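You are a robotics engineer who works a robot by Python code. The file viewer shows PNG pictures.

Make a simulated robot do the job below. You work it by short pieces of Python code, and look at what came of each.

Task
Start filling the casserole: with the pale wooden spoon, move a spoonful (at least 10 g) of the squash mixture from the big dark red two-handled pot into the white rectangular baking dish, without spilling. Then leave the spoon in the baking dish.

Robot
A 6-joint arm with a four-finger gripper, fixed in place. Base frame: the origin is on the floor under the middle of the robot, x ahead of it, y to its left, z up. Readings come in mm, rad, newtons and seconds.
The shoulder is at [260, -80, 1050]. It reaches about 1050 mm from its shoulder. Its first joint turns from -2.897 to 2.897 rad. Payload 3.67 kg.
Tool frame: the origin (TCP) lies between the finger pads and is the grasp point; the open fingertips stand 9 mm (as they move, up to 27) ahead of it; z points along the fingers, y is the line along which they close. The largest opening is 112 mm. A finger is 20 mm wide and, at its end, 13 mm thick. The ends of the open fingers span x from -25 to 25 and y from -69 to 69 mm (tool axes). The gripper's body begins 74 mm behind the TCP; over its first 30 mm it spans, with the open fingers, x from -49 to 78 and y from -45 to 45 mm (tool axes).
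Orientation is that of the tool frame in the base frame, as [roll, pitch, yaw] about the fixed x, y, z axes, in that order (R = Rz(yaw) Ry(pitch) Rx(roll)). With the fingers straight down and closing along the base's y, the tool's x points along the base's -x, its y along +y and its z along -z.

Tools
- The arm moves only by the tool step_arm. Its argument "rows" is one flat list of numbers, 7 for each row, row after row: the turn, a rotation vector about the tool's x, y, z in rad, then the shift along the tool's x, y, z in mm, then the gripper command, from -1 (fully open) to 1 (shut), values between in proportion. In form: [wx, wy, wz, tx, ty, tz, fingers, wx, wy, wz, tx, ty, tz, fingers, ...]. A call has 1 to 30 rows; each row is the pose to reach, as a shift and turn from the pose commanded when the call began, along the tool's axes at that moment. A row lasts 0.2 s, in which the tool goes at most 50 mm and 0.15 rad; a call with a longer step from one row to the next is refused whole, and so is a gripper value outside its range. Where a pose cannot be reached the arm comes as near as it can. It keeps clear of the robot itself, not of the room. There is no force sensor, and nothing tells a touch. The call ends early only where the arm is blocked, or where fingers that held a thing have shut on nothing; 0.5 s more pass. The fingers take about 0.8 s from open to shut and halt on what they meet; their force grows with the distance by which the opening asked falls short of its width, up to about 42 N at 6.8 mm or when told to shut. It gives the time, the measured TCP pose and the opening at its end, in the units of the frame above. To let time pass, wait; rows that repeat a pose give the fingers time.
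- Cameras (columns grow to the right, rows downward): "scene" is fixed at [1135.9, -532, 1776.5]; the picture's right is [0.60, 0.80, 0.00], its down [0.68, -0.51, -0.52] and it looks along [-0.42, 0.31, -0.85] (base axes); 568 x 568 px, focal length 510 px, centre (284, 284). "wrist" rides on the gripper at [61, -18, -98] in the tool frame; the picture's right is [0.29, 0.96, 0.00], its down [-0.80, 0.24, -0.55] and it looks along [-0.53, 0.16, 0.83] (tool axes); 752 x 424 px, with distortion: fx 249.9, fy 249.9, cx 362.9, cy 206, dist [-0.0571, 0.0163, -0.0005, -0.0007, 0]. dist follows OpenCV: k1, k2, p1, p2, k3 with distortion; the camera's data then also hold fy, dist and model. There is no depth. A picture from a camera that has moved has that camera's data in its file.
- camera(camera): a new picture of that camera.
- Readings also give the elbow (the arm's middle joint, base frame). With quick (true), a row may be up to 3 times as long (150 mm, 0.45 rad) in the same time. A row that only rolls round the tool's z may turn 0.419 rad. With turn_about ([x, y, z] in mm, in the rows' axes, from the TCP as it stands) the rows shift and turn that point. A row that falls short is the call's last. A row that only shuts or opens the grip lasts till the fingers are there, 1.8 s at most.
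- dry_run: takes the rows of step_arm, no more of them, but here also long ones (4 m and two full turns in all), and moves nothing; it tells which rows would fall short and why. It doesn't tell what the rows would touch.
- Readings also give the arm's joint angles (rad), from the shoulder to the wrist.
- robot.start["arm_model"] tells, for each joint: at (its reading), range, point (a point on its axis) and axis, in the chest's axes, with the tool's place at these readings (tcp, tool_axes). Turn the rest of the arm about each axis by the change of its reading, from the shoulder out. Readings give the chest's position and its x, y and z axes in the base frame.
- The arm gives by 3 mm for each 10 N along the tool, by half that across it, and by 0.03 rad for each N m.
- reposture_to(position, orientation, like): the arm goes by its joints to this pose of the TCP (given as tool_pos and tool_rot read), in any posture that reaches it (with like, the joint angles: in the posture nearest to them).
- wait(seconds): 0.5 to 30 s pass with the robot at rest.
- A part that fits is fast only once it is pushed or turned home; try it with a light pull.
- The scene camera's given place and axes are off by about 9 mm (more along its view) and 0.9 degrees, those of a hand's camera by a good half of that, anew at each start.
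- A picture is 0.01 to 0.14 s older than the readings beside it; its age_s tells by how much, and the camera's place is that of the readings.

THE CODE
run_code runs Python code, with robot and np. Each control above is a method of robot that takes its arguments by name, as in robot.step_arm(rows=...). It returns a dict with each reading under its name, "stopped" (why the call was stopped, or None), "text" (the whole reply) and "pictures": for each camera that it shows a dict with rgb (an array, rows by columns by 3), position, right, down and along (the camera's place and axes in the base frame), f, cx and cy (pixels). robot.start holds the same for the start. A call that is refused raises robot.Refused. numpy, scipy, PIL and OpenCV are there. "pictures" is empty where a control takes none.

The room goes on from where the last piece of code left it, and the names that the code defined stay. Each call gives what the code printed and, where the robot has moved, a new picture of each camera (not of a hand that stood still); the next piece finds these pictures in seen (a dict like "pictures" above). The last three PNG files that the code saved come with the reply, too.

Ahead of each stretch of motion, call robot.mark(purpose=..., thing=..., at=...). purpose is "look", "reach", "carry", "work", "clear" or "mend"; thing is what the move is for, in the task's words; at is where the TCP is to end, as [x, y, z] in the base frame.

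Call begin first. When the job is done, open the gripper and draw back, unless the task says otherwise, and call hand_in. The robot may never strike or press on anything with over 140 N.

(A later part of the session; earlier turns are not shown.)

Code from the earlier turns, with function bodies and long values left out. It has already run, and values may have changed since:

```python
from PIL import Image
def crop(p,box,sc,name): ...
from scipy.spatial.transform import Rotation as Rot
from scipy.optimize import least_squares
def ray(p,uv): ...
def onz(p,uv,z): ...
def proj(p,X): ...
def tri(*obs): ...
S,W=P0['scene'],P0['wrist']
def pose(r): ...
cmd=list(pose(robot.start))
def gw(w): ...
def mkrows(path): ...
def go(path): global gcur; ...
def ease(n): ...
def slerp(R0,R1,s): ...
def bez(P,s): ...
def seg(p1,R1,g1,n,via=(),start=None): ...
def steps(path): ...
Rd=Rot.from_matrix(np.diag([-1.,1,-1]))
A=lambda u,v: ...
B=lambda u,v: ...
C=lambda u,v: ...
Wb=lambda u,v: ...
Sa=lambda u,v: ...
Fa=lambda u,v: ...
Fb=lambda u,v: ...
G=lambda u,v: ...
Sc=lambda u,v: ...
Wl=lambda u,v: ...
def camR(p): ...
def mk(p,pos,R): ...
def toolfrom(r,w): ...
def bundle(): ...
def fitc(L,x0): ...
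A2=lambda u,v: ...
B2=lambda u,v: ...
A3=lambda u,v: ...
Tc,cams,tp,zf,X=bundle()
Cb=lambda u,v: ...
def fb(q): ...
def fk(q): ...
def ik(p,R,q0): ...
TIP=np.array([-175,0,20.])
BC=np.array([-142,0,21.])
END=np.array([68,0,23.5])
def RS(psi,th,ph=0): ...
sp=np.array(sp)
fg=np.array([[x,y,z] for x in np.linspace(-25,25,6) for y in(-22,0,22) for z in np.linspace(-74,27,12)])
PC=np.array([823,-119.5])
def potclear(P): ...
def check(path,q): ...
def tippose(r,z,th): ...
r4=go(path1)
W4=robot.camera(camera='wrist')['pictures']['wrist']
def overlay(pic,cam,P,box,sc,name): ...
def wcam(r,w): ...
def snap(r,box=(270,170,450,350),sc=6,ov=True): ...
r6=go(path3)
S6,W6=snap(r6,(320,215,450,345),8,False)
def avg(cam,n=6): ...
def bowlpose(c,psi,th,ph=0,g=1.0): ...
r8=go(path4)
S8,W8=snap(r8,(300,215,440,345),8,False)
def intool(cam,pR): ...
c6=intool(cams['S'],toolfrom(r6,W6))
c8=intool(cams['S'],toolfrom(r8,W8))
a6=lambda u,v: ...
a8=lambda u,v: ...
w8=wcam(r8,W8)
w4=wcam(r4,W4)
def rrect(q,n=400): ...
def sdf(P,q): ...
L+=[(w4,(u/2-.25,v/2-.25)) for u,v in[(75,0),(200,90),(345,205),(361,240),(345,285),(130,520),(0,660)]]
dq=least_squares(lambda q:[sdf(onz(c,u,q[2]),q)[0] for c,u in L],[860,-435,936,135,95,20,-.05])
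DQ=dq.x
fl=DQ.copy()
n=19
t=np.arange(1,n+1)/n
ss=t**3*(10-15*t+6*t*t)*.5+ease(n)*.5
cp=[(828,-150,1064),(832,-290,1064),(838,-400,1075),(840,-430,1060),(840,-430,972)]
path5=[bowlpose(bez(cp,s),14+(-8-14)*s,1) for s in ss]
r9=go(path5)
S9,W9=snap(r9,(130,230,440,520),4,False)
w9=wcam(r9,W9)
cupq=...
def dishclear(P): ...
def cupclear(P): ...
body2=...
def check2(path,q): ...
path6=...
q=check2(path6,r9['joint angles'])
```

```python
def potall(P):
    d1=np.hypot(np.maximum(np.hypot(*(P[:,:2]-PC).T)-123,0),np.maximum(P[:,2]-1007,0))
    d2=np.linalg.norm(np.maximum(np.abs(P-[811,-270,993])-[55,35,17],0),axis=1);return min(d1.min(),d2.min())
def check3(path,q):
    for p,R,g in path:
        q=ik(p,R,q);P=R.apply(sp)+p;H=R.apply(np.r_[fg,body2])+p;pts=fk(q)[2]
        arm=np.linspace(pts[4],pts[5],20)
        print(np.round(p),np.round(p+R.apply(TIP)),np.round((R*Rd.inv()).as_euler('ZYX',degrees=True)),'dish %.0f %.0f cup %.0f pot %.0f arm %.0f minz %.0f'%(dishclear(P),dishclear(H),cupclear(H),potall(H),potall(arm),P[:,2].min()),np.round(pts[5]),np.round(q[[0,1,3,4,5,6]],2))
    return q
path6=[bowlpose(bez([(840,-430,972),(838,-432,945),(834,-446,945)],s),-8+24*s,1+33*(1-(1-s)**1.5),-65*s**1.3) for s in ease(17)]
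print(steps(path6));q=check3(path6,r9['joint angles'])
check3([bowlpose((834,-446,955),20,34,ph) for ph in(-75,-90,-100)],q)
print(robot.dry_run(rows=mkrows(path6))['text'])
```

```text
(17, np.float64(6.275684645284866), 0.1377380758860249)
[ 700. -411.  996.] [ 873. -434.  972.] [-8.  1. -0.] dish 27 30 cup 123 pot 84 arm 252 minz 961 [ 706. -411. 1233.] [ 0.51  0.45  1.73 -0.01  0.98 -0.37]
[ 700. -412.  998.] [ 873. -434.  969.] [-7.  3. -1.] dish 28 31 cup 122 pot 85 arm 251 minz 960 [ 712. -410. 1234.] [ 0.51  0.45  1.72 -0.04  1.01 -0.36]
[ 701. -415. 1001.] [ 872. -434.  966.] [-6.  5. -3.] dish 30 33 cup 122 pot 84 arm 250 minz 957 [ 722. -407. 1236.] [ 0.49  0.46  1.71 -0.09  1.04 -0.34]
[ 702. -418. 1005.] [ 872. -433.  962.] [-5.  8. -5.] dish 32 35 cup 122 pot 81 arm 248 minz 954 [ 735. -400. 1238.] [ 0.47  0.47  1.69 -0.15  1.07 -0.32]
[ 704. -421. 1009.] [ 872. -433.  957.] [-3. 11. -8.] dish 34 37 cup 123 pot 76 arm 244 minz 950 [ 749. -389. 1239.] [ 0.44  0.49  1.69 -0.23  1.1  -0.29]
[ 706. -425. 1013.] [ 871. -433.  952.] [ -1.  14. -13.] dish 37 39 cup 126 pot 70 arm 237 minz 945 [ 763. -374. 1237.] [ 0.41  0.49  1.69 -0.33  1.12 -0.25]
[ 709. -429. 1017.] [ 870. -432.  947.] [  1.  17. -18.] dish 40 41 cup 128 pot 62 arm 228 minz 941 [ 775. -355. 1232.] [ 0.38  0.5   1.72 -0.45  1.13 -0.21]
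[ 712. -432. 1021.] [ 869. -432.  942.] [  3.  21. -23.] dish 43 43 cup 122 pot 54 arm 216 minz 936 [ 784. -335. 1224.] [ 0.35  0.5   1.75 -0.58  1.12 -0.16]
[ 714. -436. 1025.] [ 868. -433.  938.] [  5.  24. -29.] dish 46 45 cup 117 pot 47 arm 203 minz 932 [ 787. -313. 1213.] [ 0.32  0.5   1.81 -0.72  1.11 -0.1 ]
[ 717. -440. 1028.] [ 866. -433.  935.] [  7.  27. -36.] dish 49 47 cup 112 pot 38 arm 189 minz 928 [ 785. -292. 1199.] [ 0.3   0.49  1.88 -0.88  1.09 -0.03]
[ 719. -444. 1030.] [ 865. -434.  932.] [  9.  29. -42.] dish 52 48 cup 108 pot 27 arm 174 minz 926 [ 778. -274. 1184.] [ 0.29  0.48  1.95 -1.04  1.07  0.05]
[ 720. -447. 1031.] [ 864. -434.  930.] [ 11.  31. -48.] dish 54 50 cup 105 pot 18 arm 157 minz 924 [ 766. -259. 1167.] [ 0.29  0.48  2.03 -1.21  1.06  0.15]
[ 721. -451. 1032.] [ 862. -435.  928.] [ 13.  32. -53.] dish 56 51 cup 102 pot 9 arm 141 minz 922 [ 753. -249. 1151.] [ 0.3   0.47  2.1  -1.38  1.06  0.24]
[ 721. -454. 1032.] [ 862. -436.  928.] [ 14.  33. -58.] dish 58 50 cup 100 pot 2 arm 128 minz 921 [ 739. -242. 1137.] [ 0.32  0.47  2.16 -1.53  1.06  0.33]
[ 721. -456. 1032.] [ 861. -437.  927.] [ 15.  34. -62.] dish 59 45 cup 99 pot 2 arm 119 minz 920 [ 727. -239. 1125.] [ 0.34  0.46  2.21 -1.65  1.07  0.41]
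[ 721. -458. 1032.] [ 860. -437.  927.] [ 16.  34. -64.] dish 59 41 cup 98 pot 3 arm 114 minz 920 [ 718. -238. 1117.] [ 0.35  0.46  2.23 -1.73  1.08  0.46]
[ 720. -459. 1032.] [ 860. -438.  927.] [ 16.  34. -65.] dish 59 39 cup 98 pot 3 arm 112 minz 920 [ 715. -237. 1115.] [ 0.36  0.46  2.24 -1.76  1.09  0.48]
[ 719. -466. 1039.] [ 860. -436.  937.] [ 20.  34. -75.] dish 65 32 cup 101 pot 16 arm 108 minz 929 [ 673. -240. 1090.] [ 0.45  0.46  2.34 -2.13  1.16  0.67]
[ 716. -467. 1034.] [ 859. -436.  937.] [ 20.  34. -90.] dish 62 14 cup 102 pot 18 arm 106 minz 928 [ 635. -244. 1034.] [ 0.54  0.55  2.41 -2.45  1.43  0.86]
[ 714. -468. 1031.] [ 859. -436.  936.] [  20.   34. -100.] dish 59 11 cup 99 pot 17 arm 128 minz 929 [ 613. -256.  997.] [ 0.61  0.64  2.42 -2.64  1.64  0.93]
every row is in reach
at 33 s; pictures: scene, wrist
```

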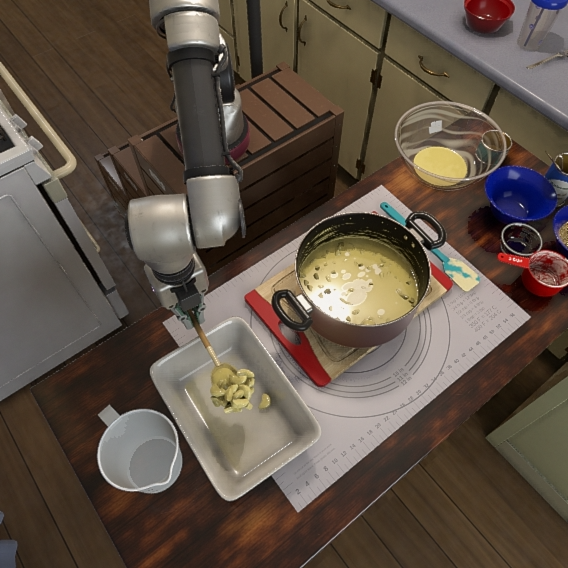

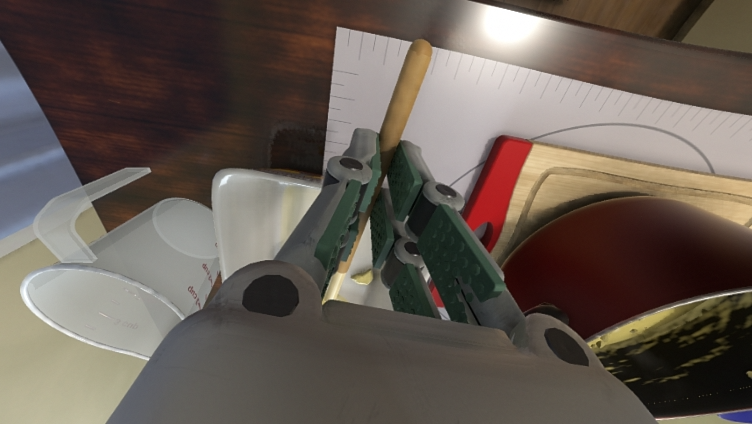

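```python
path6=[bowlpose(bez([(840,-430,972),(836,-440,948),(828,-454,948)],s),-8+36*s,1+37*(1-(1-s)**1.5),-66*s**1.6) for s in ease(20)]
print(steps(path6));q=check3(path6[1::2],r9['joint angles'])
d=robot.dry_run(rows=mkrows(path6))['text'];print(d)
cl=min(potall(R.apply(body2)+p) for p,R,g in path6);print(cl)
assert 'every row' in d and cl>20 and steps(path6)[2]<.15
robot.mark(purpose="work",thing="tip the squash mixture into the baking dish",at=[float(x) for x in path6[-1][0]])
r10=go(path6+[path6[-1]]*4)
S10,W10=snap(r10,(130,290,350,510),5,False)
```

```text
(20, np.float64(7.951192421742446), 0.13694577721715512)
[ 700. -413.  998.] [ 873. -435.  970.] [-7.  3. -0.] dish 28 31 cup 121 pot 86 arm 253 minz 961 [ 710. -414. 1234.] [ 0.51  0.46  1.72 -0.02  1.01 -0.38]
[ 701. -421. 1004.] [ 872. -435.  964.] [-4.  7. -2.] dish 32 36 cup 118 pot 89 arm 256 minz 957 [ 729. -416. 1239.] [ 0.5   0.48  1.67 -0.09  1.09 -0.38]
[ 704. -432. 1013.] [ 871. -435.  957.] [-0. 12. -6.] dish 38 42 cup 116 pot 87 arm 255 minz 951 [ 754. -409. 1243.] [ 0.47  0.51  1.62 -0.2   1.16 -0.38]
[ 709. -443. 1023.] [ 868. -435.  948.] [  5.  19. -12.] dish 44 47 cup 119 pot 80 arm 246 minz 943 [ 778. -387. 1242.] [ 0.43  0.53  1.62 -0.37  1.19 -0.37]
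[ 715. -454. 1032.] [ 865. -435.  941.] [ 10.  25. -22.] dish 51 52 cup 106 pot 69 arm 226 minz 936 [ 791. -352. 1231.] [ 0.38  0.52  1.7  -0.6   1.16 -0.32]
[ 720. -464. 1038.] [ 861. -436.  935.] [ 15.  30. -33.] dish 56 56 cup 96 pot 55 arm 199 minz 930 [ 783. -313. 1209.] [ 0.34  0.49  1.85 -0.9   1.07 -0.2 ]
[ 724. -472. 1041.] [ 857. -438.  931.] [ 20.  34. -45.] dish 61 60 cup 89 pot 37 arm 170 minz 926 [ 755. -283. 1180.] [ 0.35  0.45  2.03 -1.28  0.98 -0.01]
[ 725. -479. 1043.] [ 854. -439.  929.] [ 24.  37. -55.] dish 57 59 cup 86 pot 26 arm 145 minz 924 [ 719. -269. 1151.] [ 0.4   0.43  2.18 -1.68  0.95  0.23]
[ 725. -485. 1043.] [ 852. -440.  928.] [ 27.  38. -63.] dish 55 48 cup 85 pot 31 arm 136 minz 922 [ 688. -267. 1127.] [ 0.47  0.42  2.27 -2.    0.97  0.41]
[ 725. -487. 1042.] [ 851. -441.  928.] [ 28.  38. -66.] dish 54 44 cup 84 pot 35 arm 135 minz 922 [ 676. -269. 1118.] [ 0.5   0.42  2.29 -2.13  0.99  0.48]
every row is in reach
25.57053851384827
t: 38.5
tool_pos: [725.2, -487.9, 1045.1]
tool_rot: [-1.988, -0.658, -2.652]
width: 10.9
joint angles: [0.508, 0.412, 0.0, 2.3, -2.131, 0.984, 0.487]
elbow: [440.5, -181.0, 1422.4]
joints allow a turn about the tool's z of: [2.443, -3.491]
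chest position: [262.0, -0.5, 1049.4]
chest axes: [[1.0, 0.0, -0.0015], [0.0, 1.0, 0.001], [0.0015, -0.001, 1.0]]
stopped None err [ 0.363 -0.775  2.945] [ 0.001 -0.005  0.002]
tip [ 851.986 -442.785  932.043] end [ 682.8   -536.119 1079.44 ]
at 39 s; pictures: scene, wrist, a.png
```

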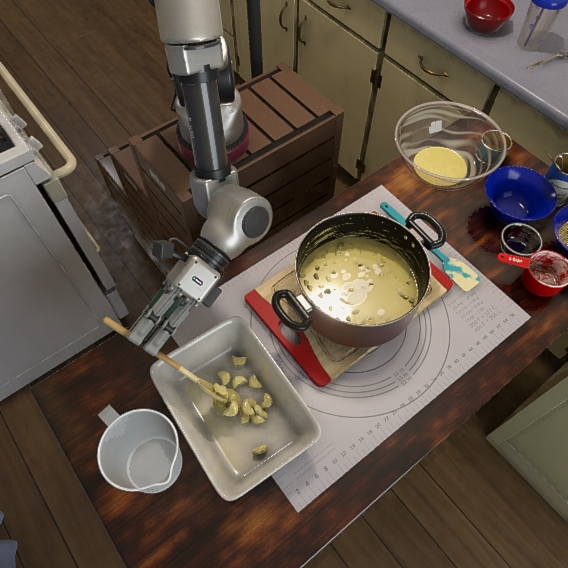

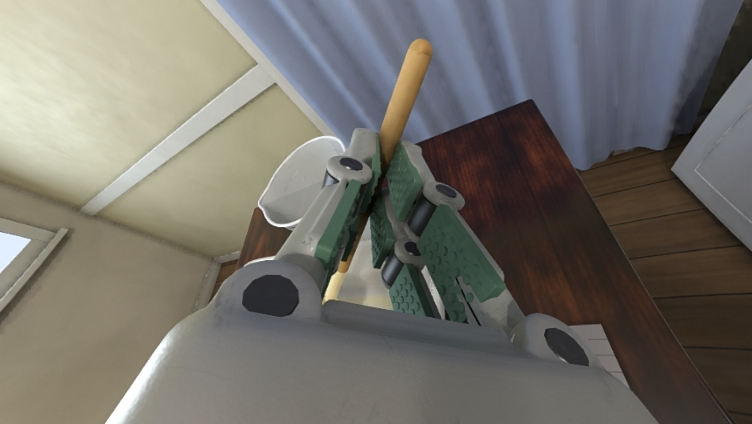

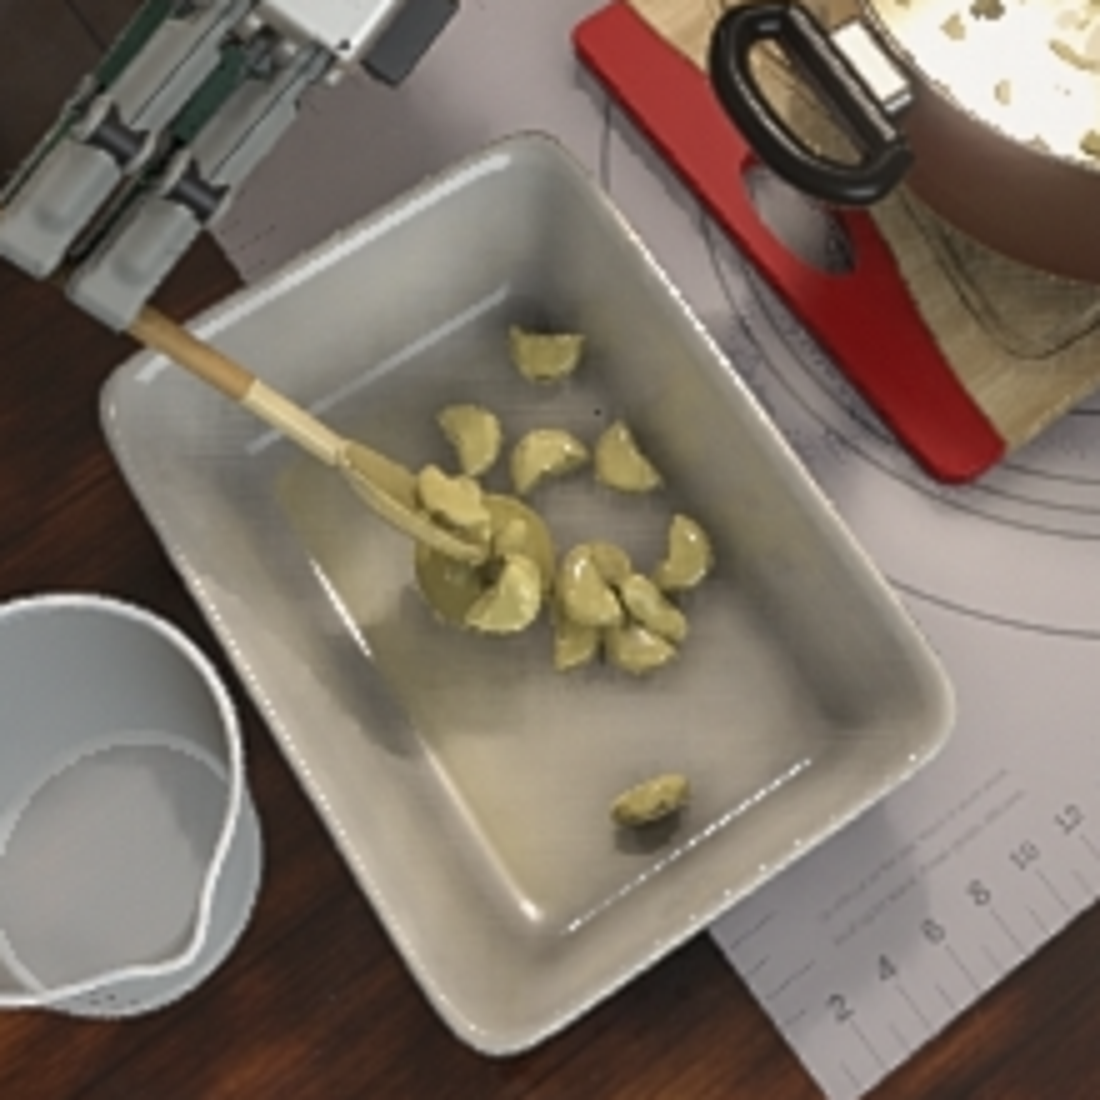

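```python
S11,W11=snap(r10,(190,335,300,470),8,True)
D=lambda u,v:(130+u/5-.5,290+v/5-.5)
for uv in[(547,350),(472,438),(548,458),(625,460),(688,552),(590,585),(650,610),(640,650),(575,645),(652,800),(485,565),(415,570),(553,560),(512,330),(583,337)]: print(uv,onz(cams['S'],D(*uv),882))
print(tri((cams['S'],(130+540/4-.5,230+686/4-.5)),(w9,(363,277))))
```

```text
tip [ 851.983 -442.812  932.037] end [ 682.793 -536.118 1079.448]
(547, 350) [ 789.885 -376.489  882.   ]
(472, 438) [ 801.329 -418.071  882.   ]
(548, 458) [ 824.659 -400.451  882.   ]
(625, 460) [ 842.475 -378.678  882.   ]
(688, 552) [ 884.13  -381.065  882.   ]
(590, 585) [ 872.464 -415.795  882.   ]
(650, 610) [ 892.774 -404.254  882.   ]
(640, 650) [ 902.096 -415.435  882.   ]
(575, 645) [ 886.708 -432.446  882.   ]
(652, 800) [ 946.058 -442.476  882.   ]
(485, 565) [ 843.611 -441.207  882.   ]
(415, 570) [ 829.841 -461.985  882.   ]
(553, 560) [ 856.97  -420.957  882.   ]
(512, 330) [ 775.272 -382.254  882.   ]
(583, 337) [ 793.871 -362.835  882.   ]
(array([ 883.22 , -387.091,  882.91 ]), [1.0, 1.0])
at 39 s; pictures: a.png
```

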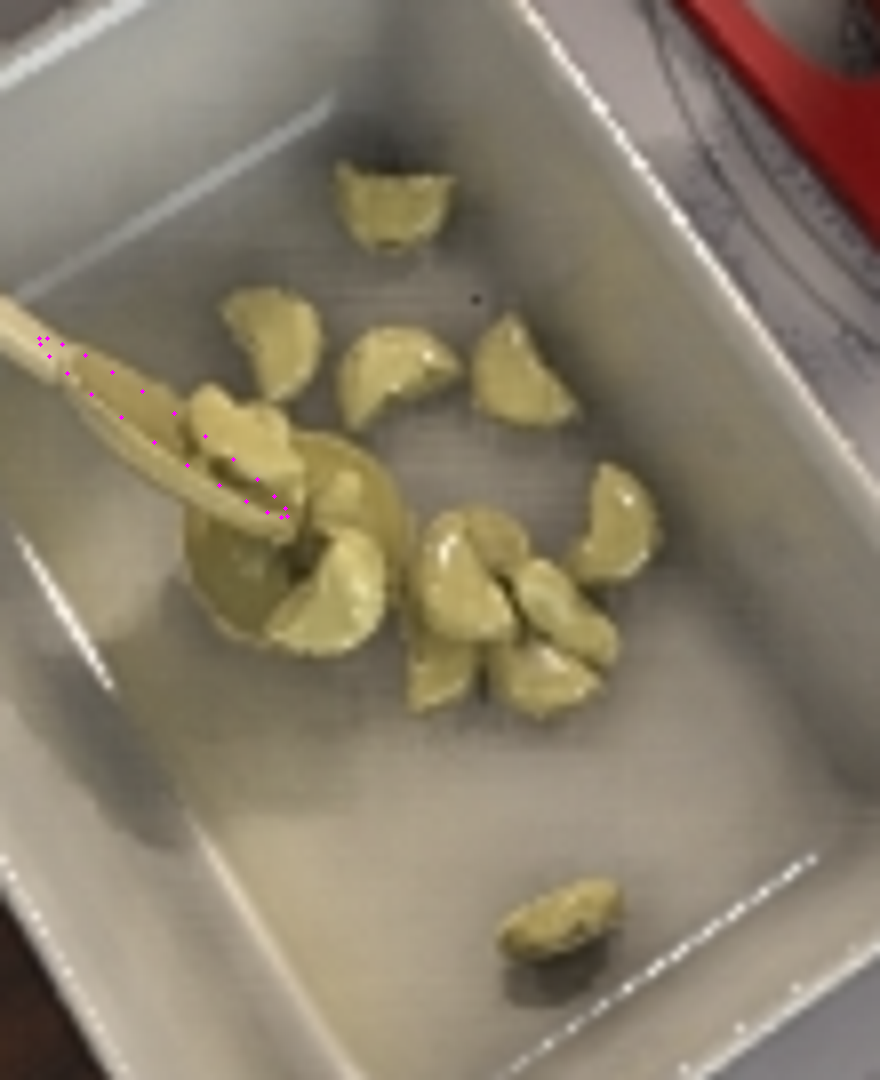

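```python
fgo=np.array([[x,y*(26+(0 if z>0 else 10)),z] for x in np.linspace(-27,27,6) for y in(-1,1) for z in np.linspace(-74,27,20)])
for tipxy,psi in [((944,-486),-30),((947,-487),-30),((947,-486),-28),((950,-488),-29)]:
  for th in(7,9,11,13):
    R=RS(psi,th);p=np.r_[tipxy,0]-R.apply(TIP);p[2]+=877.5-(R.apply(sp)+p)[:,2].min()
    P=R.apply(sp)+p
    print(tipxy,psi,th,p.round(),(p+R.apply(END)).round(),'bowl %.1f handle %.1f fing %.1f sdfend %.1f'%(dishclear(P[:120]),dishclear(P[120:]),dishclear(R.apply(fgo)+p),sdf(p+R.apply(END),DQ)[0]))
```

```text
(944, -486) -30 7 [ 796. -400.  926.] [ 735. -365.  911.] bowl 9.7 handle -3.9 fing 3.9 sdfend -4.9
(944, -486) -30 9 [ 797. -401.  932.] [ 736. -366.  919.] bowl 9.6 handle -3.8 fing 6.7 sdfend -5.9
(944, -486) -30 11 [ 799. -402.  937.] [ 737. -366.  927.] bowl 9.4 handle -3.9 fing 9.6 sdfend -7.1
(944, -486) -30 13 [ 800. -403.  942.] [ 738. -367.  934.] bowl 9.3 handle -3.6 fing 12.6 sdfend -8.5
(947, -487) -30 7 [ 799. -401.  926.] [ 738. -366.  911.] bowl 9.0 handle -3.8 fing 4.6 sdfend -8.0
(947, -487) -30 9 [ 800. -402.  932.] [ 739. -367.  919.] bowl 8.8 handle -3.8 fing 7.4 sdfend -8.9
(947, -487) -30 11 [ 802. -403.  937.] [ 740. -367.  927.] bowl 8.7 handle -3.7 fing 10.3 sdfend -10.1
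(947, -487) -30 13 [ 803. -404.  942.] [ 741. -368.  934.] bowl 8.6 handle -2.1 fing 13.3 sdfend -11.6
(947, -486) -28 7 [ 796. -406.  926.] [ 734. -373.  911.] bowl 9.2 handle -3.9 fing 6.6 sdfend -4.3
(947, -486) -28 9 [ 797. -406.  932.] [ 735. -373.  919.] bowl 9.2 handle -4.0 fing 9.7 sdfend -5.3
(947, -486) -28 11 [ 799. -407.  937.] [ 736. -374.  927.] bowl 9.1 handle -3.9 fing 13.0 sdfend -6.5
(947, -486) -28 13 [ 800. -408.  942.] [ 737. -374.  934.] bowl 9.0 handle -3.5 fing 16.6 sdfend -8.0
(950, -488) -29 7 [ 800. -405.  926.] [ 739. -371.  911.] bowl 8.0 handle -3.8 fing 8.1 sdfend -9.2
(950, -488) -29 9 [ 802. -406.  932.] [ 740. -371.  919.] bowl 7.9 handle -4.0 fing 10.9 sdfend -10.2
(950, -488) -29 11 [ 803. -407.  937.] [ 741. -372.  927.] bowl 7.7 handle -3.6 fing 13.7 sdfend -11.4
(950, -488) -29 13 [ 805. -408.  942.] [ 742. -373.  934.] bowl 7.6 handle -0.9 fing 16.7 sdfend -12.9
at 39 s; pictures: none, as the robot has not moved
```

```python
e=bowlpose((912,-467,912),-30,15)
c0=cmd[0]+cmd[1].apply(BC);R0=cmd[1]
path7=[]
for s in ease(17):
    R=slerp(R0,e[1],s);c=bez([c0,(850,-450,950),(905,-464,940),(912,-467,912)],s);path7.append((c-R.apply(BC),R,1.0))
print(steps(path7));q=check3(path7,r10['joint angles'])
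d=robot.dry_run(rows=mkrows(path7))['text'];print(d)
cl=min(potall(R.apply(body2)+p) for p,R,g in path7);print(cl)
assert 'every row' in d and cl>20 and steps(path7)[2]<.15
robot.mark(purpose="carry",thing="spoon into the baking dish",at=[800,-403,947])
r12=go(path7)
S12,W12=snap(r12,(130,290,350,510),5,True)
overlay(W12,wcam(r12,W12),np.r_[rrect(DQ,160),rrect(fl,80)],(0,0,752,424),2,'b.png')
```

```text
(17, np.float64(13.82398718484882), 0.16323658548821465)
[ 725. -487. 1041.] [ 852. -441.  928.] [ 28.  37. -65.] dish 54 44 cup 84 pot 33 arm 134 minz 922 [ 678. -268. 1120.] [ 0.5   0.42  2.29 -2.1   0.98  0.48]
[ 724. -485. 1039.] [ 854. -441.  929.] [ 26.  36. -64.] dish 54 45 cup 84 pot 30 arm 134 minz 923 [ 686. -268. 1124.] [ 0.48  0.42  2.27 -2.02  0.97  0.46]
[ 724. -482. 1036.] [ 859. -441.  930.] [ 24.  34. -61.] dish 54 47 cup 83 pot 24 arm 134 minz 923 [ 698. -267. 1131.] [ 0.45  0.43  2.25 -1.9   0.95  0.43]
[ 725. -479. 1031.] [ 865. -442.  931.] [ 21.  31. -58.] dish 54 52 cup 82 pot 16 arm 136 minz 924 [ 713. -269. 1139.] [ 0.42  0.44  2.2  -1.74  0.93  0.39]
[ 727. -474. 1026.] [ 873. -444.  933.] [ 18.  28. -54.] dish 54 46 cup 81 pot 18 arm 142 minz 925 [ 732. -273. 1150.] [ 0.38  0.45  2.14 -1.55  0.93  0.32]
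[ 730. -468. 1020.] [ 882. -446.  933.] [ 14.  25. -49.] dish 54 40 cup 80 pot 24 arm 151 minz 925 [ 753. -280. 1161.] [ 0.35  0.47  2.06 -1.34  0.93  0.25]
[ 735. -461. 1013.] [ 892. -450.  933.] [  9.  22. -43.] dish 49 36 cup 80 pot 32 arm 162 minz 925 [ 774. -290. 1172.] [ 0.33  0.5   1.96 -1.12  0.96  0.17]
[ 742. -453. 1006.] [ 902. -454.  932.] [  4.  20. -38.] dish 44 33 cup 82 pot 41 arm 172 minz 924 [ 794. -304. 1182.] [ 0.32  0.54  1.85 -0.91  1.    0.1 ]
[ 750. -445.  999.] [ 912. -459.  931.] [ -1.  17. -32.] dish 38 29 cup 85 pot 50 arm 182 minz 922 [ 813. -322. 1191.] [ 0.32  0.58  1.73 -0.72  1.06  0.05]
[ 759. -437.  993.] [ 921. -464.  928.] [ -7.  16. -26.] dish 33 26 cup 89 pot 59 arm 191 minz 920 [ 828. -341. 1197.] [ 0.33  0.62  1.62 -0.56  1.13  0.02]
[ 768. -428.  987.] [ 928. -469.  924.] [-12.  15. -20.] dish 28 23 cup 93 pot 58 arm 200 minz 917 [ 840. -360. 1202.] [ 0.35  0.66  1.51 -0.41  1.2   0.01]
[ 776. -421.  982.] [ 933. -473.  920.] [-17.  14. -15.] dish 24 24 cup 85 pot 57 arm 207 minz 914 [ 847. -379. 1204.] [ 0.37  0.7   1.42 -0.29  1.26  0.01]
[ 784. -414.  977.] [ 937. -477.  916.] [-21.  14. -10.] dish 21 27 cup 76 pot 56 arm 214 minz 910 [ 851. -397. 1203.] [ 0.39  0.73  1.34 -0.18  1.31  0.03]
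[ 790. -409.  974.] [ 939. -479.  911.] [-25.  14.  -6.] dish 19 26 cup 69 pot 55 arm 219 minz 906 [ 853. -411. 1202.] [ 0.41  0.75  1.29 -0.1   1.35  0.05]
[ 794. -405.  971.] [ 940. -481.  908.] [-28.  15.  -3.] dish 18 26 cup 63 pot 55 arm 223 minz 902 [ 852. -422. 1200.] [ 0.42  0.77  1.25 -0.03  1.38  0.06]
[ 797. -402.  970.] [ 940. -483.  905.] [-29.  15.  -1.] dish 18 27 cup 59 pot 55 arm 226 minz 900 [ 851. -429. 1198.] [0.43 0.78 1.23 0.01 1.39 0.08]
[ 798. -401.  969.] [ 940. -483.  904.] [-30.  15.  -0.] dish 18 26 cup 58 pot 56 arm 226 minz 899 [ 851. -432. 1197.] [0.43 0.78 1.23 0.02 1.39 0.08]
every row is in reach
15.589976789996257
Traceback (most recent call last):
  File "code29", line 10, in <module>
    assert 'every row' in d and cl>20 and steps(path7)[2]<.15
           ^^^^^^^^^^^^^^^^^^^^^^^^^^^^^^^^^^^^^^^^^^^^^^^^^^
AssertionError
at 39 s; pictures: scene, wrist
```

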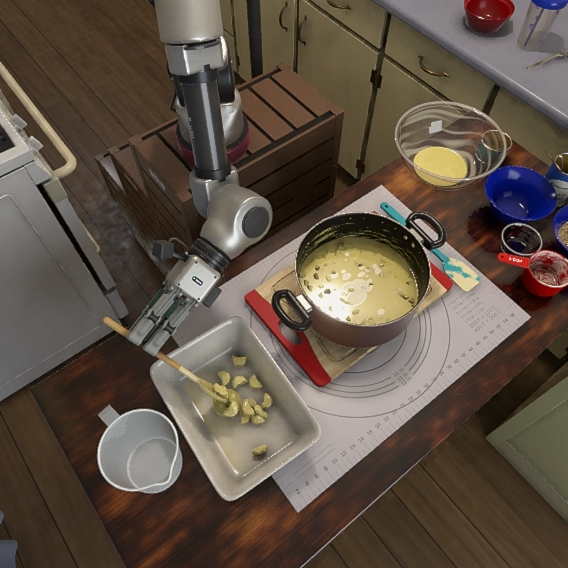

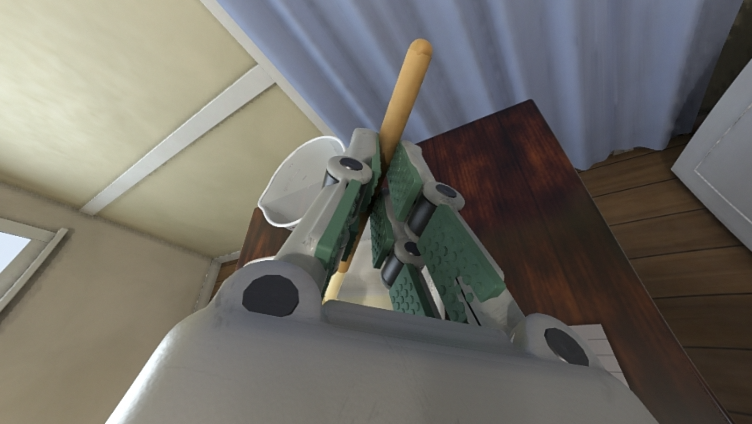

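```python
path7=[bowlpose(bez([c0,(845,-455,952),(905,-464,940),(912,-467,912)],s),28-58*s**1.3,38-23*s,-66*(1-s)**1.35) for s in ease(21)]
print(steps(path7));q=check3(path7[::2],r10['joint angles'])
d=robot.dry_run(rows=mkrows(path7))['text'];print(d)
cl=min(potall(R.apply(body2)+p) for p,R,g in path7);print(cl)
assert 'every row' in d and cl>20 and steps(path7)[2]<.15
robot.mark(purpose="carry",thing="spoon into the baking dish",at=[800,-403,947])
r12=go(path7)
S12,W12=snap(r12,(130,290,350,510),5,True)
overlay(W12,wcam(r12,W12),np.r_[rrect(DQ,160),rrect(fl,80)],(0,0,752,424),2,'b.png')
```

```text
(21, np.float64(11.488870989288337), 0.14260680813755067)
[ 725. -487. 1042.] [ 851. -441.  928.] [ 28.  38. -65.] dish 54 45 cup 84 pot 34 arm 135 minz 922 [ 678. -269. 1120.] [ 0.5   0.42  2.29 -2.11  0.98  0.47]
[ 727. -486. 1042.] [ 855. -441.  929.] [ 27.  37. -61.] dish 54 50 cup 82 pot 30 arm 137 minz 923 [ 695. -270. 1133.] [ 0.46  0.42  2.25 -1.94  0.95  0.39]
[ 730. -483. 1040.] [ 863. -443.  930.] [ 23.  35. -54.] dish 54 59 cup 79 pot 25 arm 148 minz 925 [ 728. -276. 1155.] [ 0.4   0.44  2.14 -1.62  0.93  0.21]
[ 737. -477. 1036.] [ 875. -447.  931.] [ 18.  32. -44.] dish 54 56 cup 76 pot 41 arm 170 minz 925 [ 772. -293. 1180.] [ 0.35  0.49  1.97 -1.22  0.99 -0.01]
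[ 746. -468. 1029.] [ 891. -452.  930.] [ 11.  29. -34.] dish 49 53 cup 74 pot 58 arm 193 minz 925 [ 816. -322. 1202.] [ 0.33  0.57  1.73 -0.86  1.12 -0.18]
[ 758. -457. 1020.] [ 908. -459.  927.] [  2.  26. -23.] dish 43 51 cup 76 pot 72 arm 212 minz 922 [ 848. -359. 1215.] [ 0.35  0.66  1.49 -0.57  1.29 -0.24]
[ 770. -443. 1007.] [ 922. -466.  923.] [ -7.  22. -14.] dish 37 47 cup 84 pot 84 arm 227 minz 918 [ 864. -395. 1219.] [ 0.38  0.74  1.31 -0.35  1.42 -0.2 ]
[ 781. -428.  994.] [ 933. -473.  917.] [-16.  20.  -7.] dish 31 41 cup 74 pot 84 arm 235 minz 912 [ 865. -420. 1215.] [ 0.41  0.78  1.22 -0.18  1.47 -0.12]
[ 790. -415.  982.] [ 938. -478.  911.] [-23.  17.  -3.] dish 25 32 cup 63 pot 73 arm 234 minz 906 [ 858. -431. 1207.] [ 0.43  0.79  1.2  -0.06  1.45 -0.02]
[ 796. -405.  972.] [ 940. -482.  906.] [-28.  16.  -0.] dish 21 28 cup 59 pot 61 arm 229 minz 901 [ 853. -433. 1200.] [0.44 0.79 1.21 0.01 1.41 0.05]
[ 798. -401.  969.] [ 940. -483.  904.] [-30.  15.   0.] dish 18 26 cup 58 pot 56 arm 226 minz 899 [ 851. -432. 1197.] [0.43 0.78 1.23 0.02 1.39 0.08]
every row is in reach
25.413806237847794
t: 43.4
tool_pos: [796.9, -400.8, 972.8]
tool_rot: [3.137, -0.265, 2.619]
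width: 10.9
joint angles: [0.438, 0.771, 0.0, 1.23, 0.028, 1.4, 0.077]
elbow: [553.9, -217.3, 1325.0]
joints allow a turn about the tool's z of: [2.793, -2.967]
chest position: [262.2, -0.7, 1049.4]
chest axes: [[1.0, -0.0001, -0.0017], [0.0001, 1.0, 0.0013], [0.0017, -0.0013, 1.0]]
stopped None err [-1.022  0.337  3.763] [ 0.005  0.001 -0.   ]
tip [ 939.184 -483.838  908.136] end [ 735.064 -366.613  968.586]
at 43 s; pictures: scene, wrist, a.png, b.png
```

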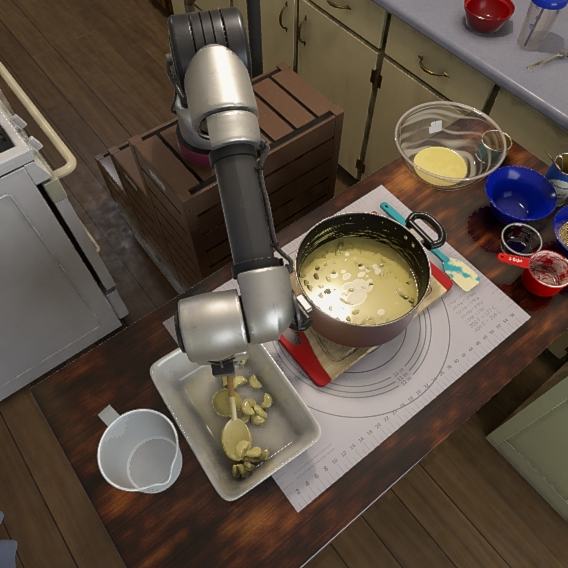

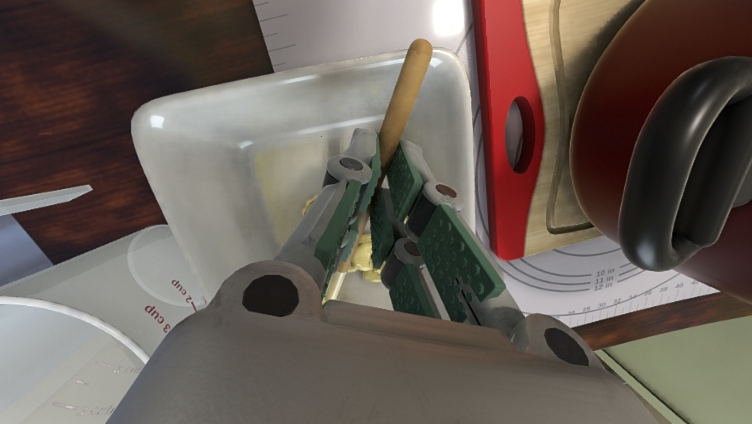

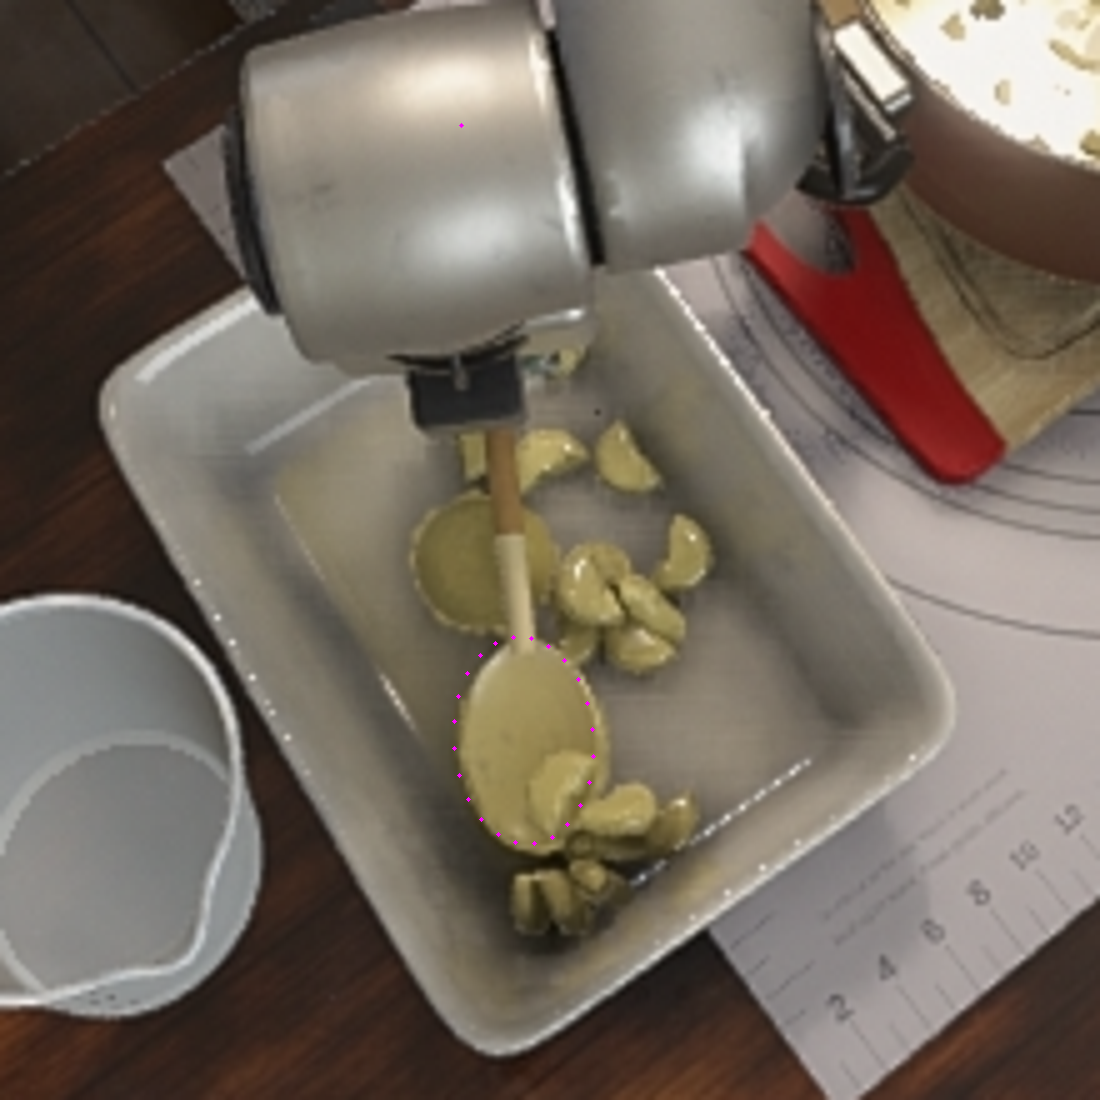

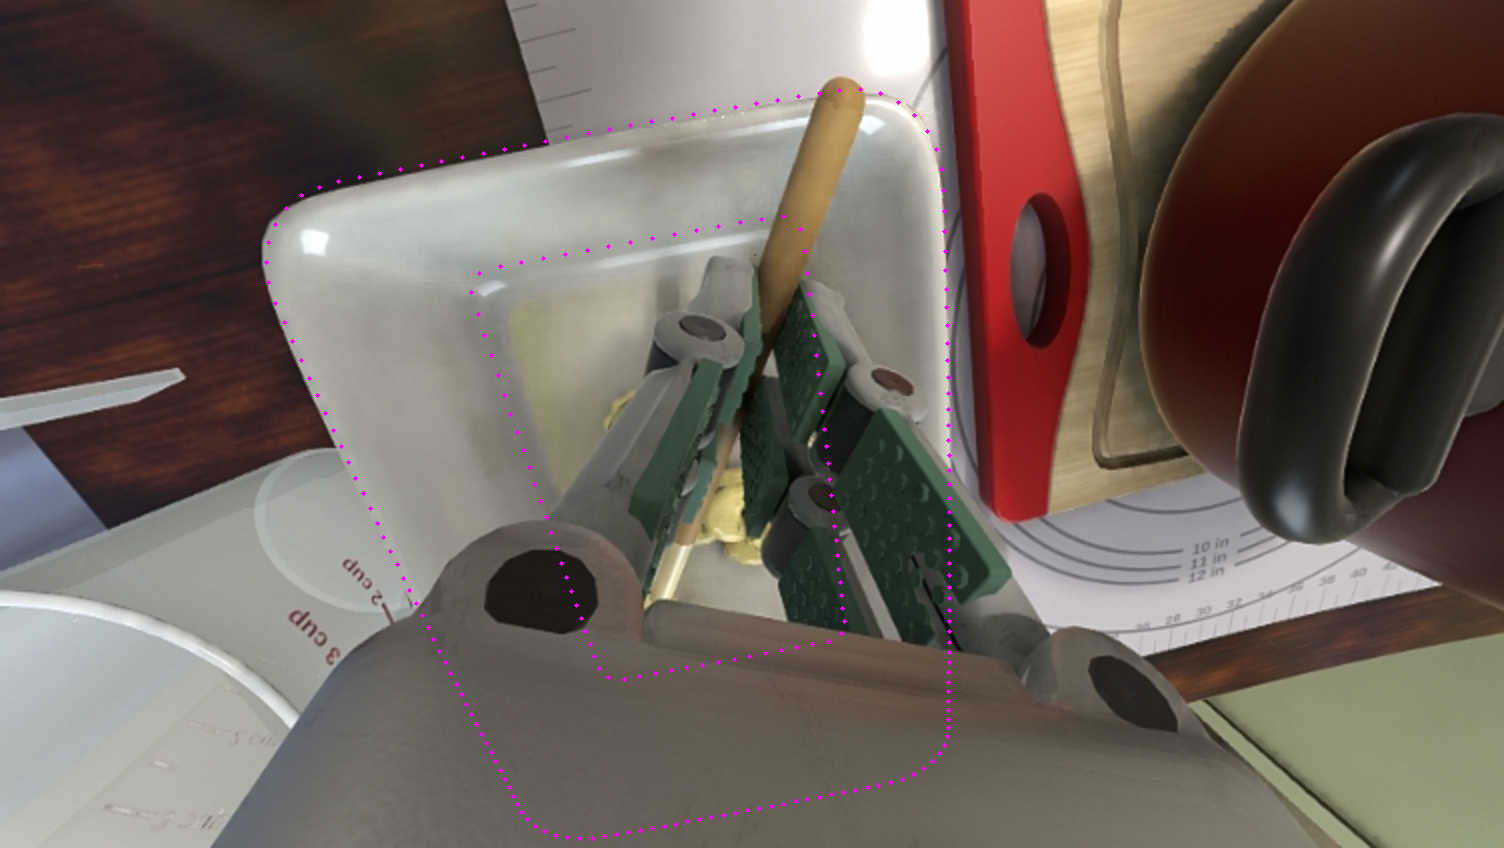

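```python
for th in np.arange(13,19,.5):
    R=RS(-29,th);p=np.r_[918,-481,0]-R.apply(TIP);p[2]+=877.5-(R.apply(sp)+p)[:,2].min();P=R.apply(sp)+p
    h=dishclear(P[120:]);print(th,p.round(1),(p+R.apply(END)).round(),'%.1f %.1f %.1f'%(dishclear(P[:120]),h,dishclear(R.apply(fgo)+p)))
    if h>1.0: break
pf,Rf=p+[0.5,0,-3],R
path8=seg(pf,Rf,1.0,7,via=[pf+[0,0,16]]);print(steps(path8))
robot.mark(purpose="carry",thing="spoon into the baking dish",at=[float(x) for x in pf])
r13=go(path8)
S13,W13=snap(r13,(130,290,350,510),5,True)
crop(W13,(280,0,520,200),5,'b.png')
```

```text
13.0 [ 772.8 -400.5  942.1] [ 710. -366.  934.] 12.0 -3.9 -3.2
13.5 [ 773.3 -400.8  943.4] [ 711. -366.  936.] 12.0 -4.0 -2.7
14.0 [ 773.7 -401.   944.7] [ 711. -366.  938.] 12.0 -3.9 -3.7
14.5 [ 774.2 -401.3  946.1] [ 711. -367.  940.] 12.0 -4.0 -3.3
15.0 [ 774.7 -401.6  947.4] [ 712. -367.  942.] 12.0 -4.0 -2.5
15.5 [ 775.2 -401.8  948.7] [ 712. -367.  944.] 12.0 -3.9 -3.5
16.0 [ 775.7 -402.1  950.1] [ 713. -367.  946.] 12.0 -3.5 -3.6
16.5 [ 776.2 -402.4  951.4] [ 713. -368.  948.] 12.0 -3.4 -2.6
17.0 [ 776.7 -402.7  952.7] [ 714. -368.  950.] 11.9 -2.2 -1.6
17.5 [ 777.3 -403.   954. ] [ 714. -368.  952.] 11.9 -0.5 -0.5
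18.0 [ 777.8 -403.3  955.3] [ 715. -368.  954.] 11.9 1.3 0.7
(7, np.float64(5.796950982410574), 0.011746301564294159)
t: 45.3
tool_pos: [778.3, -401.8, 954.8]
tool_rot: [3.138, -0.313, 2.635]
width: 10.9
joint angles: [0.45, 0.78, 0.0, 1.274, 0.019, 1.396, 0.051]
elbow: [554.2, -226.6, 1319.6]
joints allow a turn about the tool's z of: [2.967, -2.967]
chest position: [262.2, -0.8, 1049.4]
chest axes: [[1.0, 0.0, -0.0017], [0.0, 1.0, 0.0013], [0.0017, -0.0013, 1.0]]
stopped None err [-0.038  1.507  2.517] [ 0.002 -0.003 -0.002]
tip [ 918.836 -481.305  882.023] end [ 715.809 -368.627  953.754]
at 45 s; pictures: scene, wrist, a.png, b.png
```

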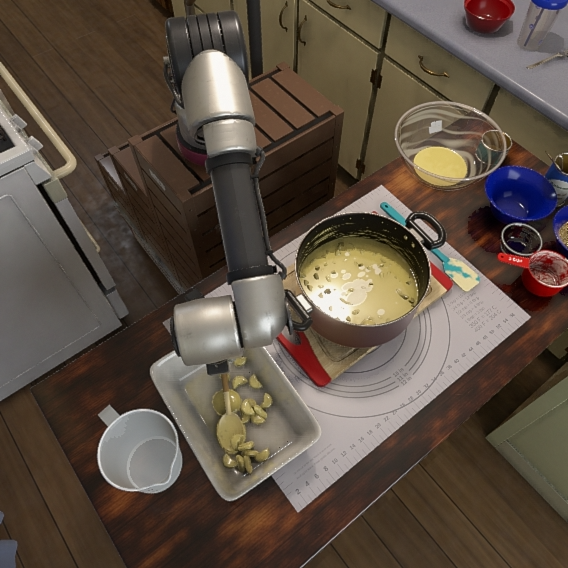

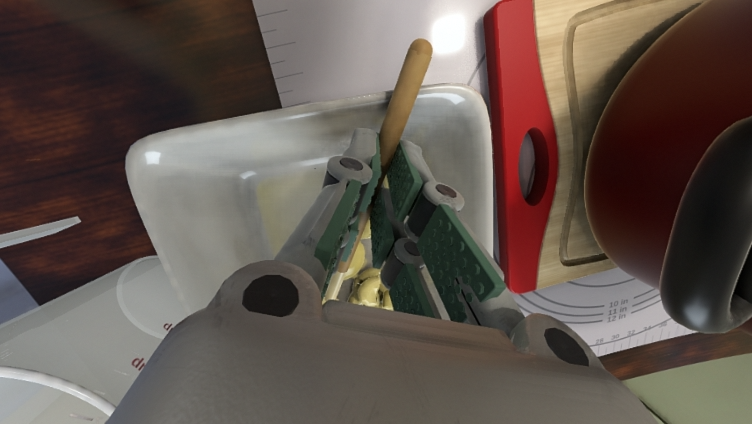

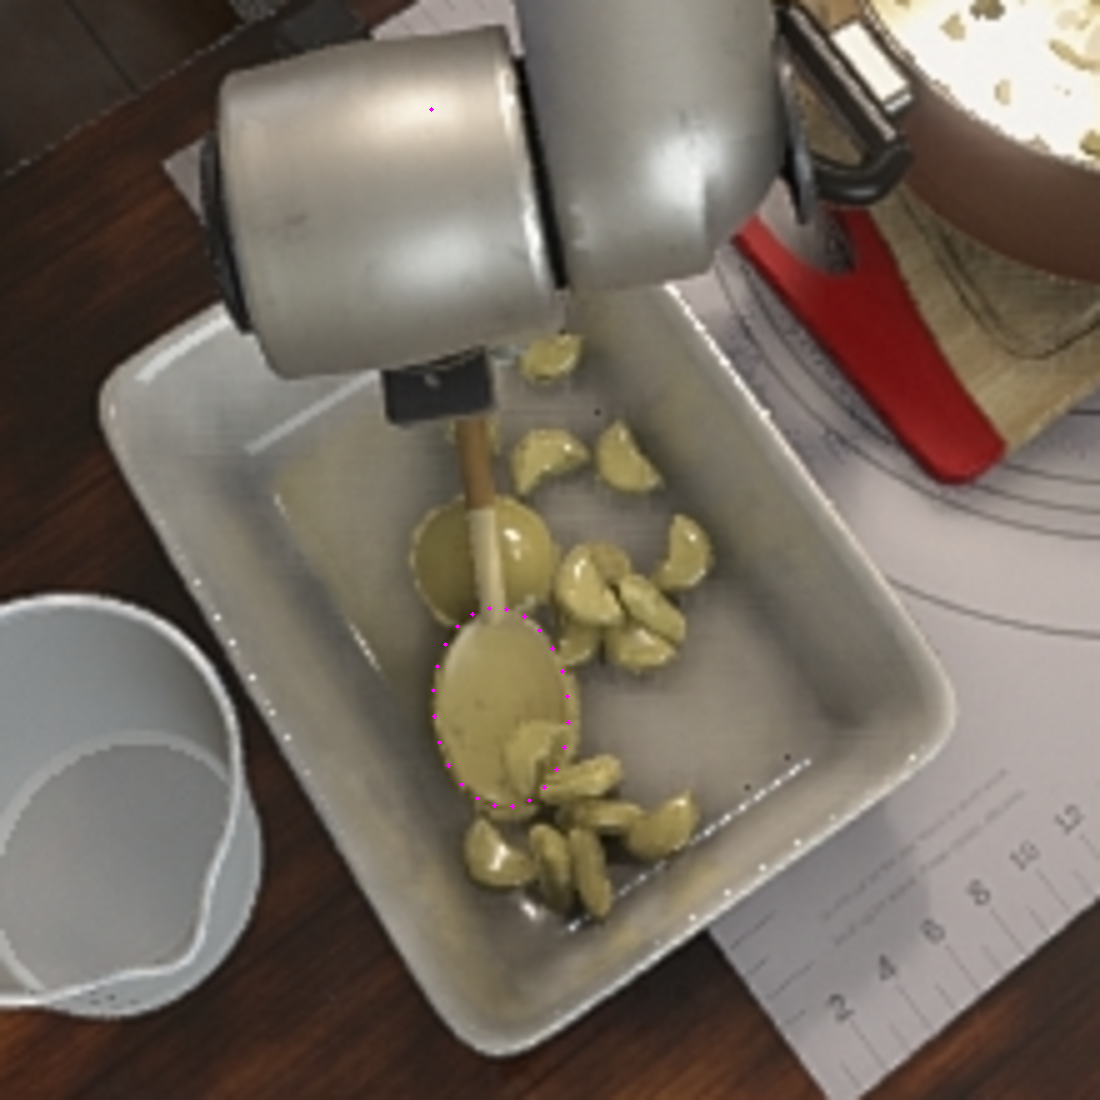

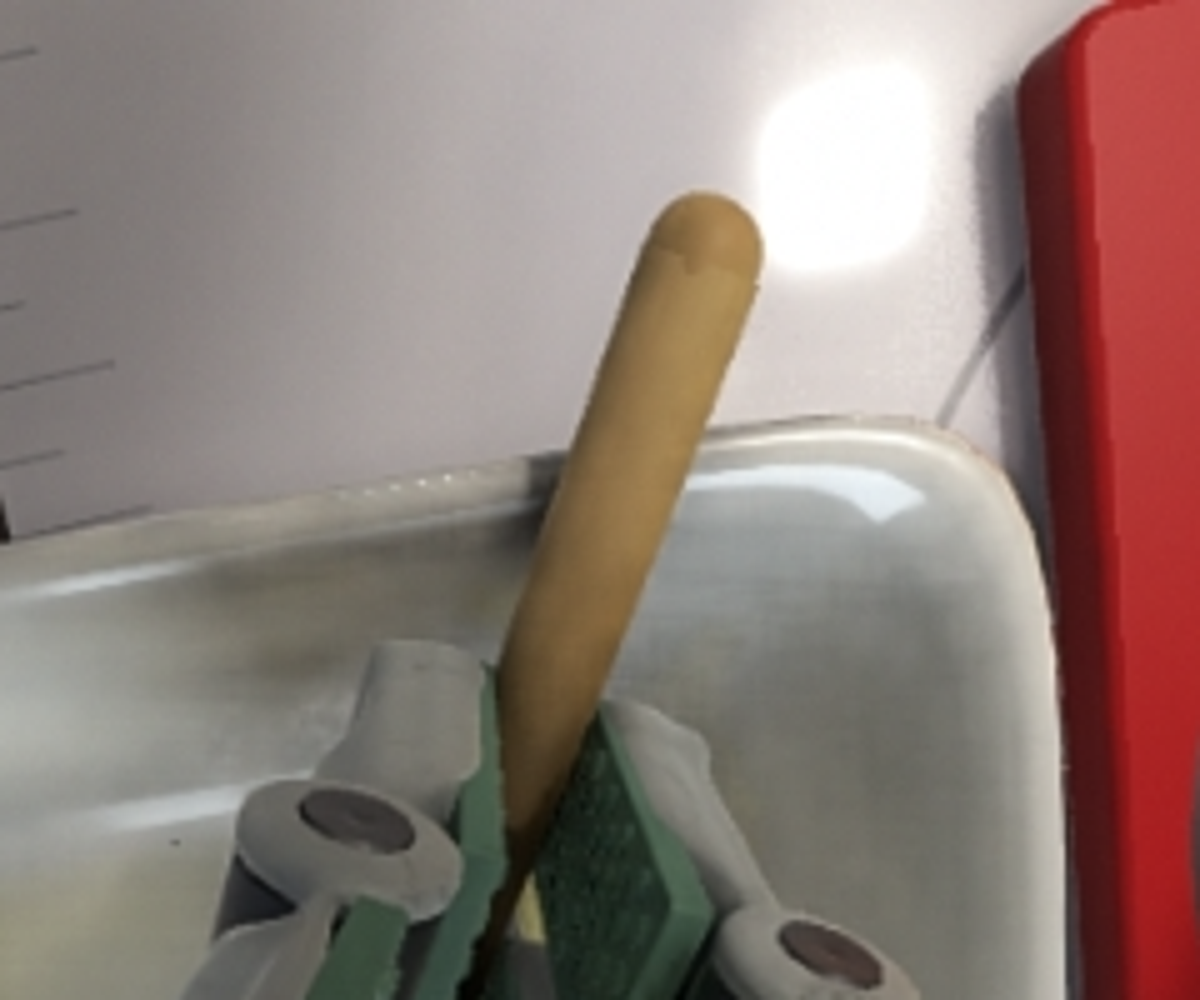

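```python
pend=np.array([715,-380,1110.])
robot.mark(purpose="clear",thing="pale wooden spoon",at=[float(x) for x in pend])
g1=gw(20)
path9=[(pf,Rf,g1)]
up=Rf.apply([0,0,-1])
for s in ease(11):
    path9.append((bez([pf,pf+up*80,pend],s),slerp(Rf,RS(-25,3),np.clip((s-.1)/.9,0,1)),g1+(-1-g1)*float(np.clip((s-.2)/.6,0,1))))
print(steps(path9))
r14=go(path9)
S14=avg('scene',3);W14=avg('wrist',1)
crop(S14,(130,290,350,510),5,'a.png')
df=np.abs(S14['rgb'].astype(int)-S['rgb']).max(2);Image.fromarray(np.clip(df*4,0,255).astype(np.uint8)).resize((1136,1136)).save('b.png')
crop(S14,(200,180,500,480),4,'c.png')
```

```text
(12, np.float64(24.623366308705663), 0.04093185640087594)
t: 48.7
tool_pos: [714.9, -380.0, 1113.1]
tool_rot: [-3.141, -0.053, 2.704]
width: 111.8
joint angles: [0.456, 0.347, 0.0, 1.552, -0.002, 1.293, -0.016]
elbow: [427.2, -162.3, 1434.6]
joints allow a turn about the tool's z of: [2.967, -2.967]
chest position: [262.0, -0.5, 1049.4]
chest axes: [[1.0, 0.0, -0.0015], [0.0, 1.0, 0.0011], [0.0015, -0.0011, 1.0]]
stopped None err [-0.1  0.   3.1] [-0.     0.001 -0.001]
at 49 s; pictures: scene, wrist, a.png, b.png, c.png
```

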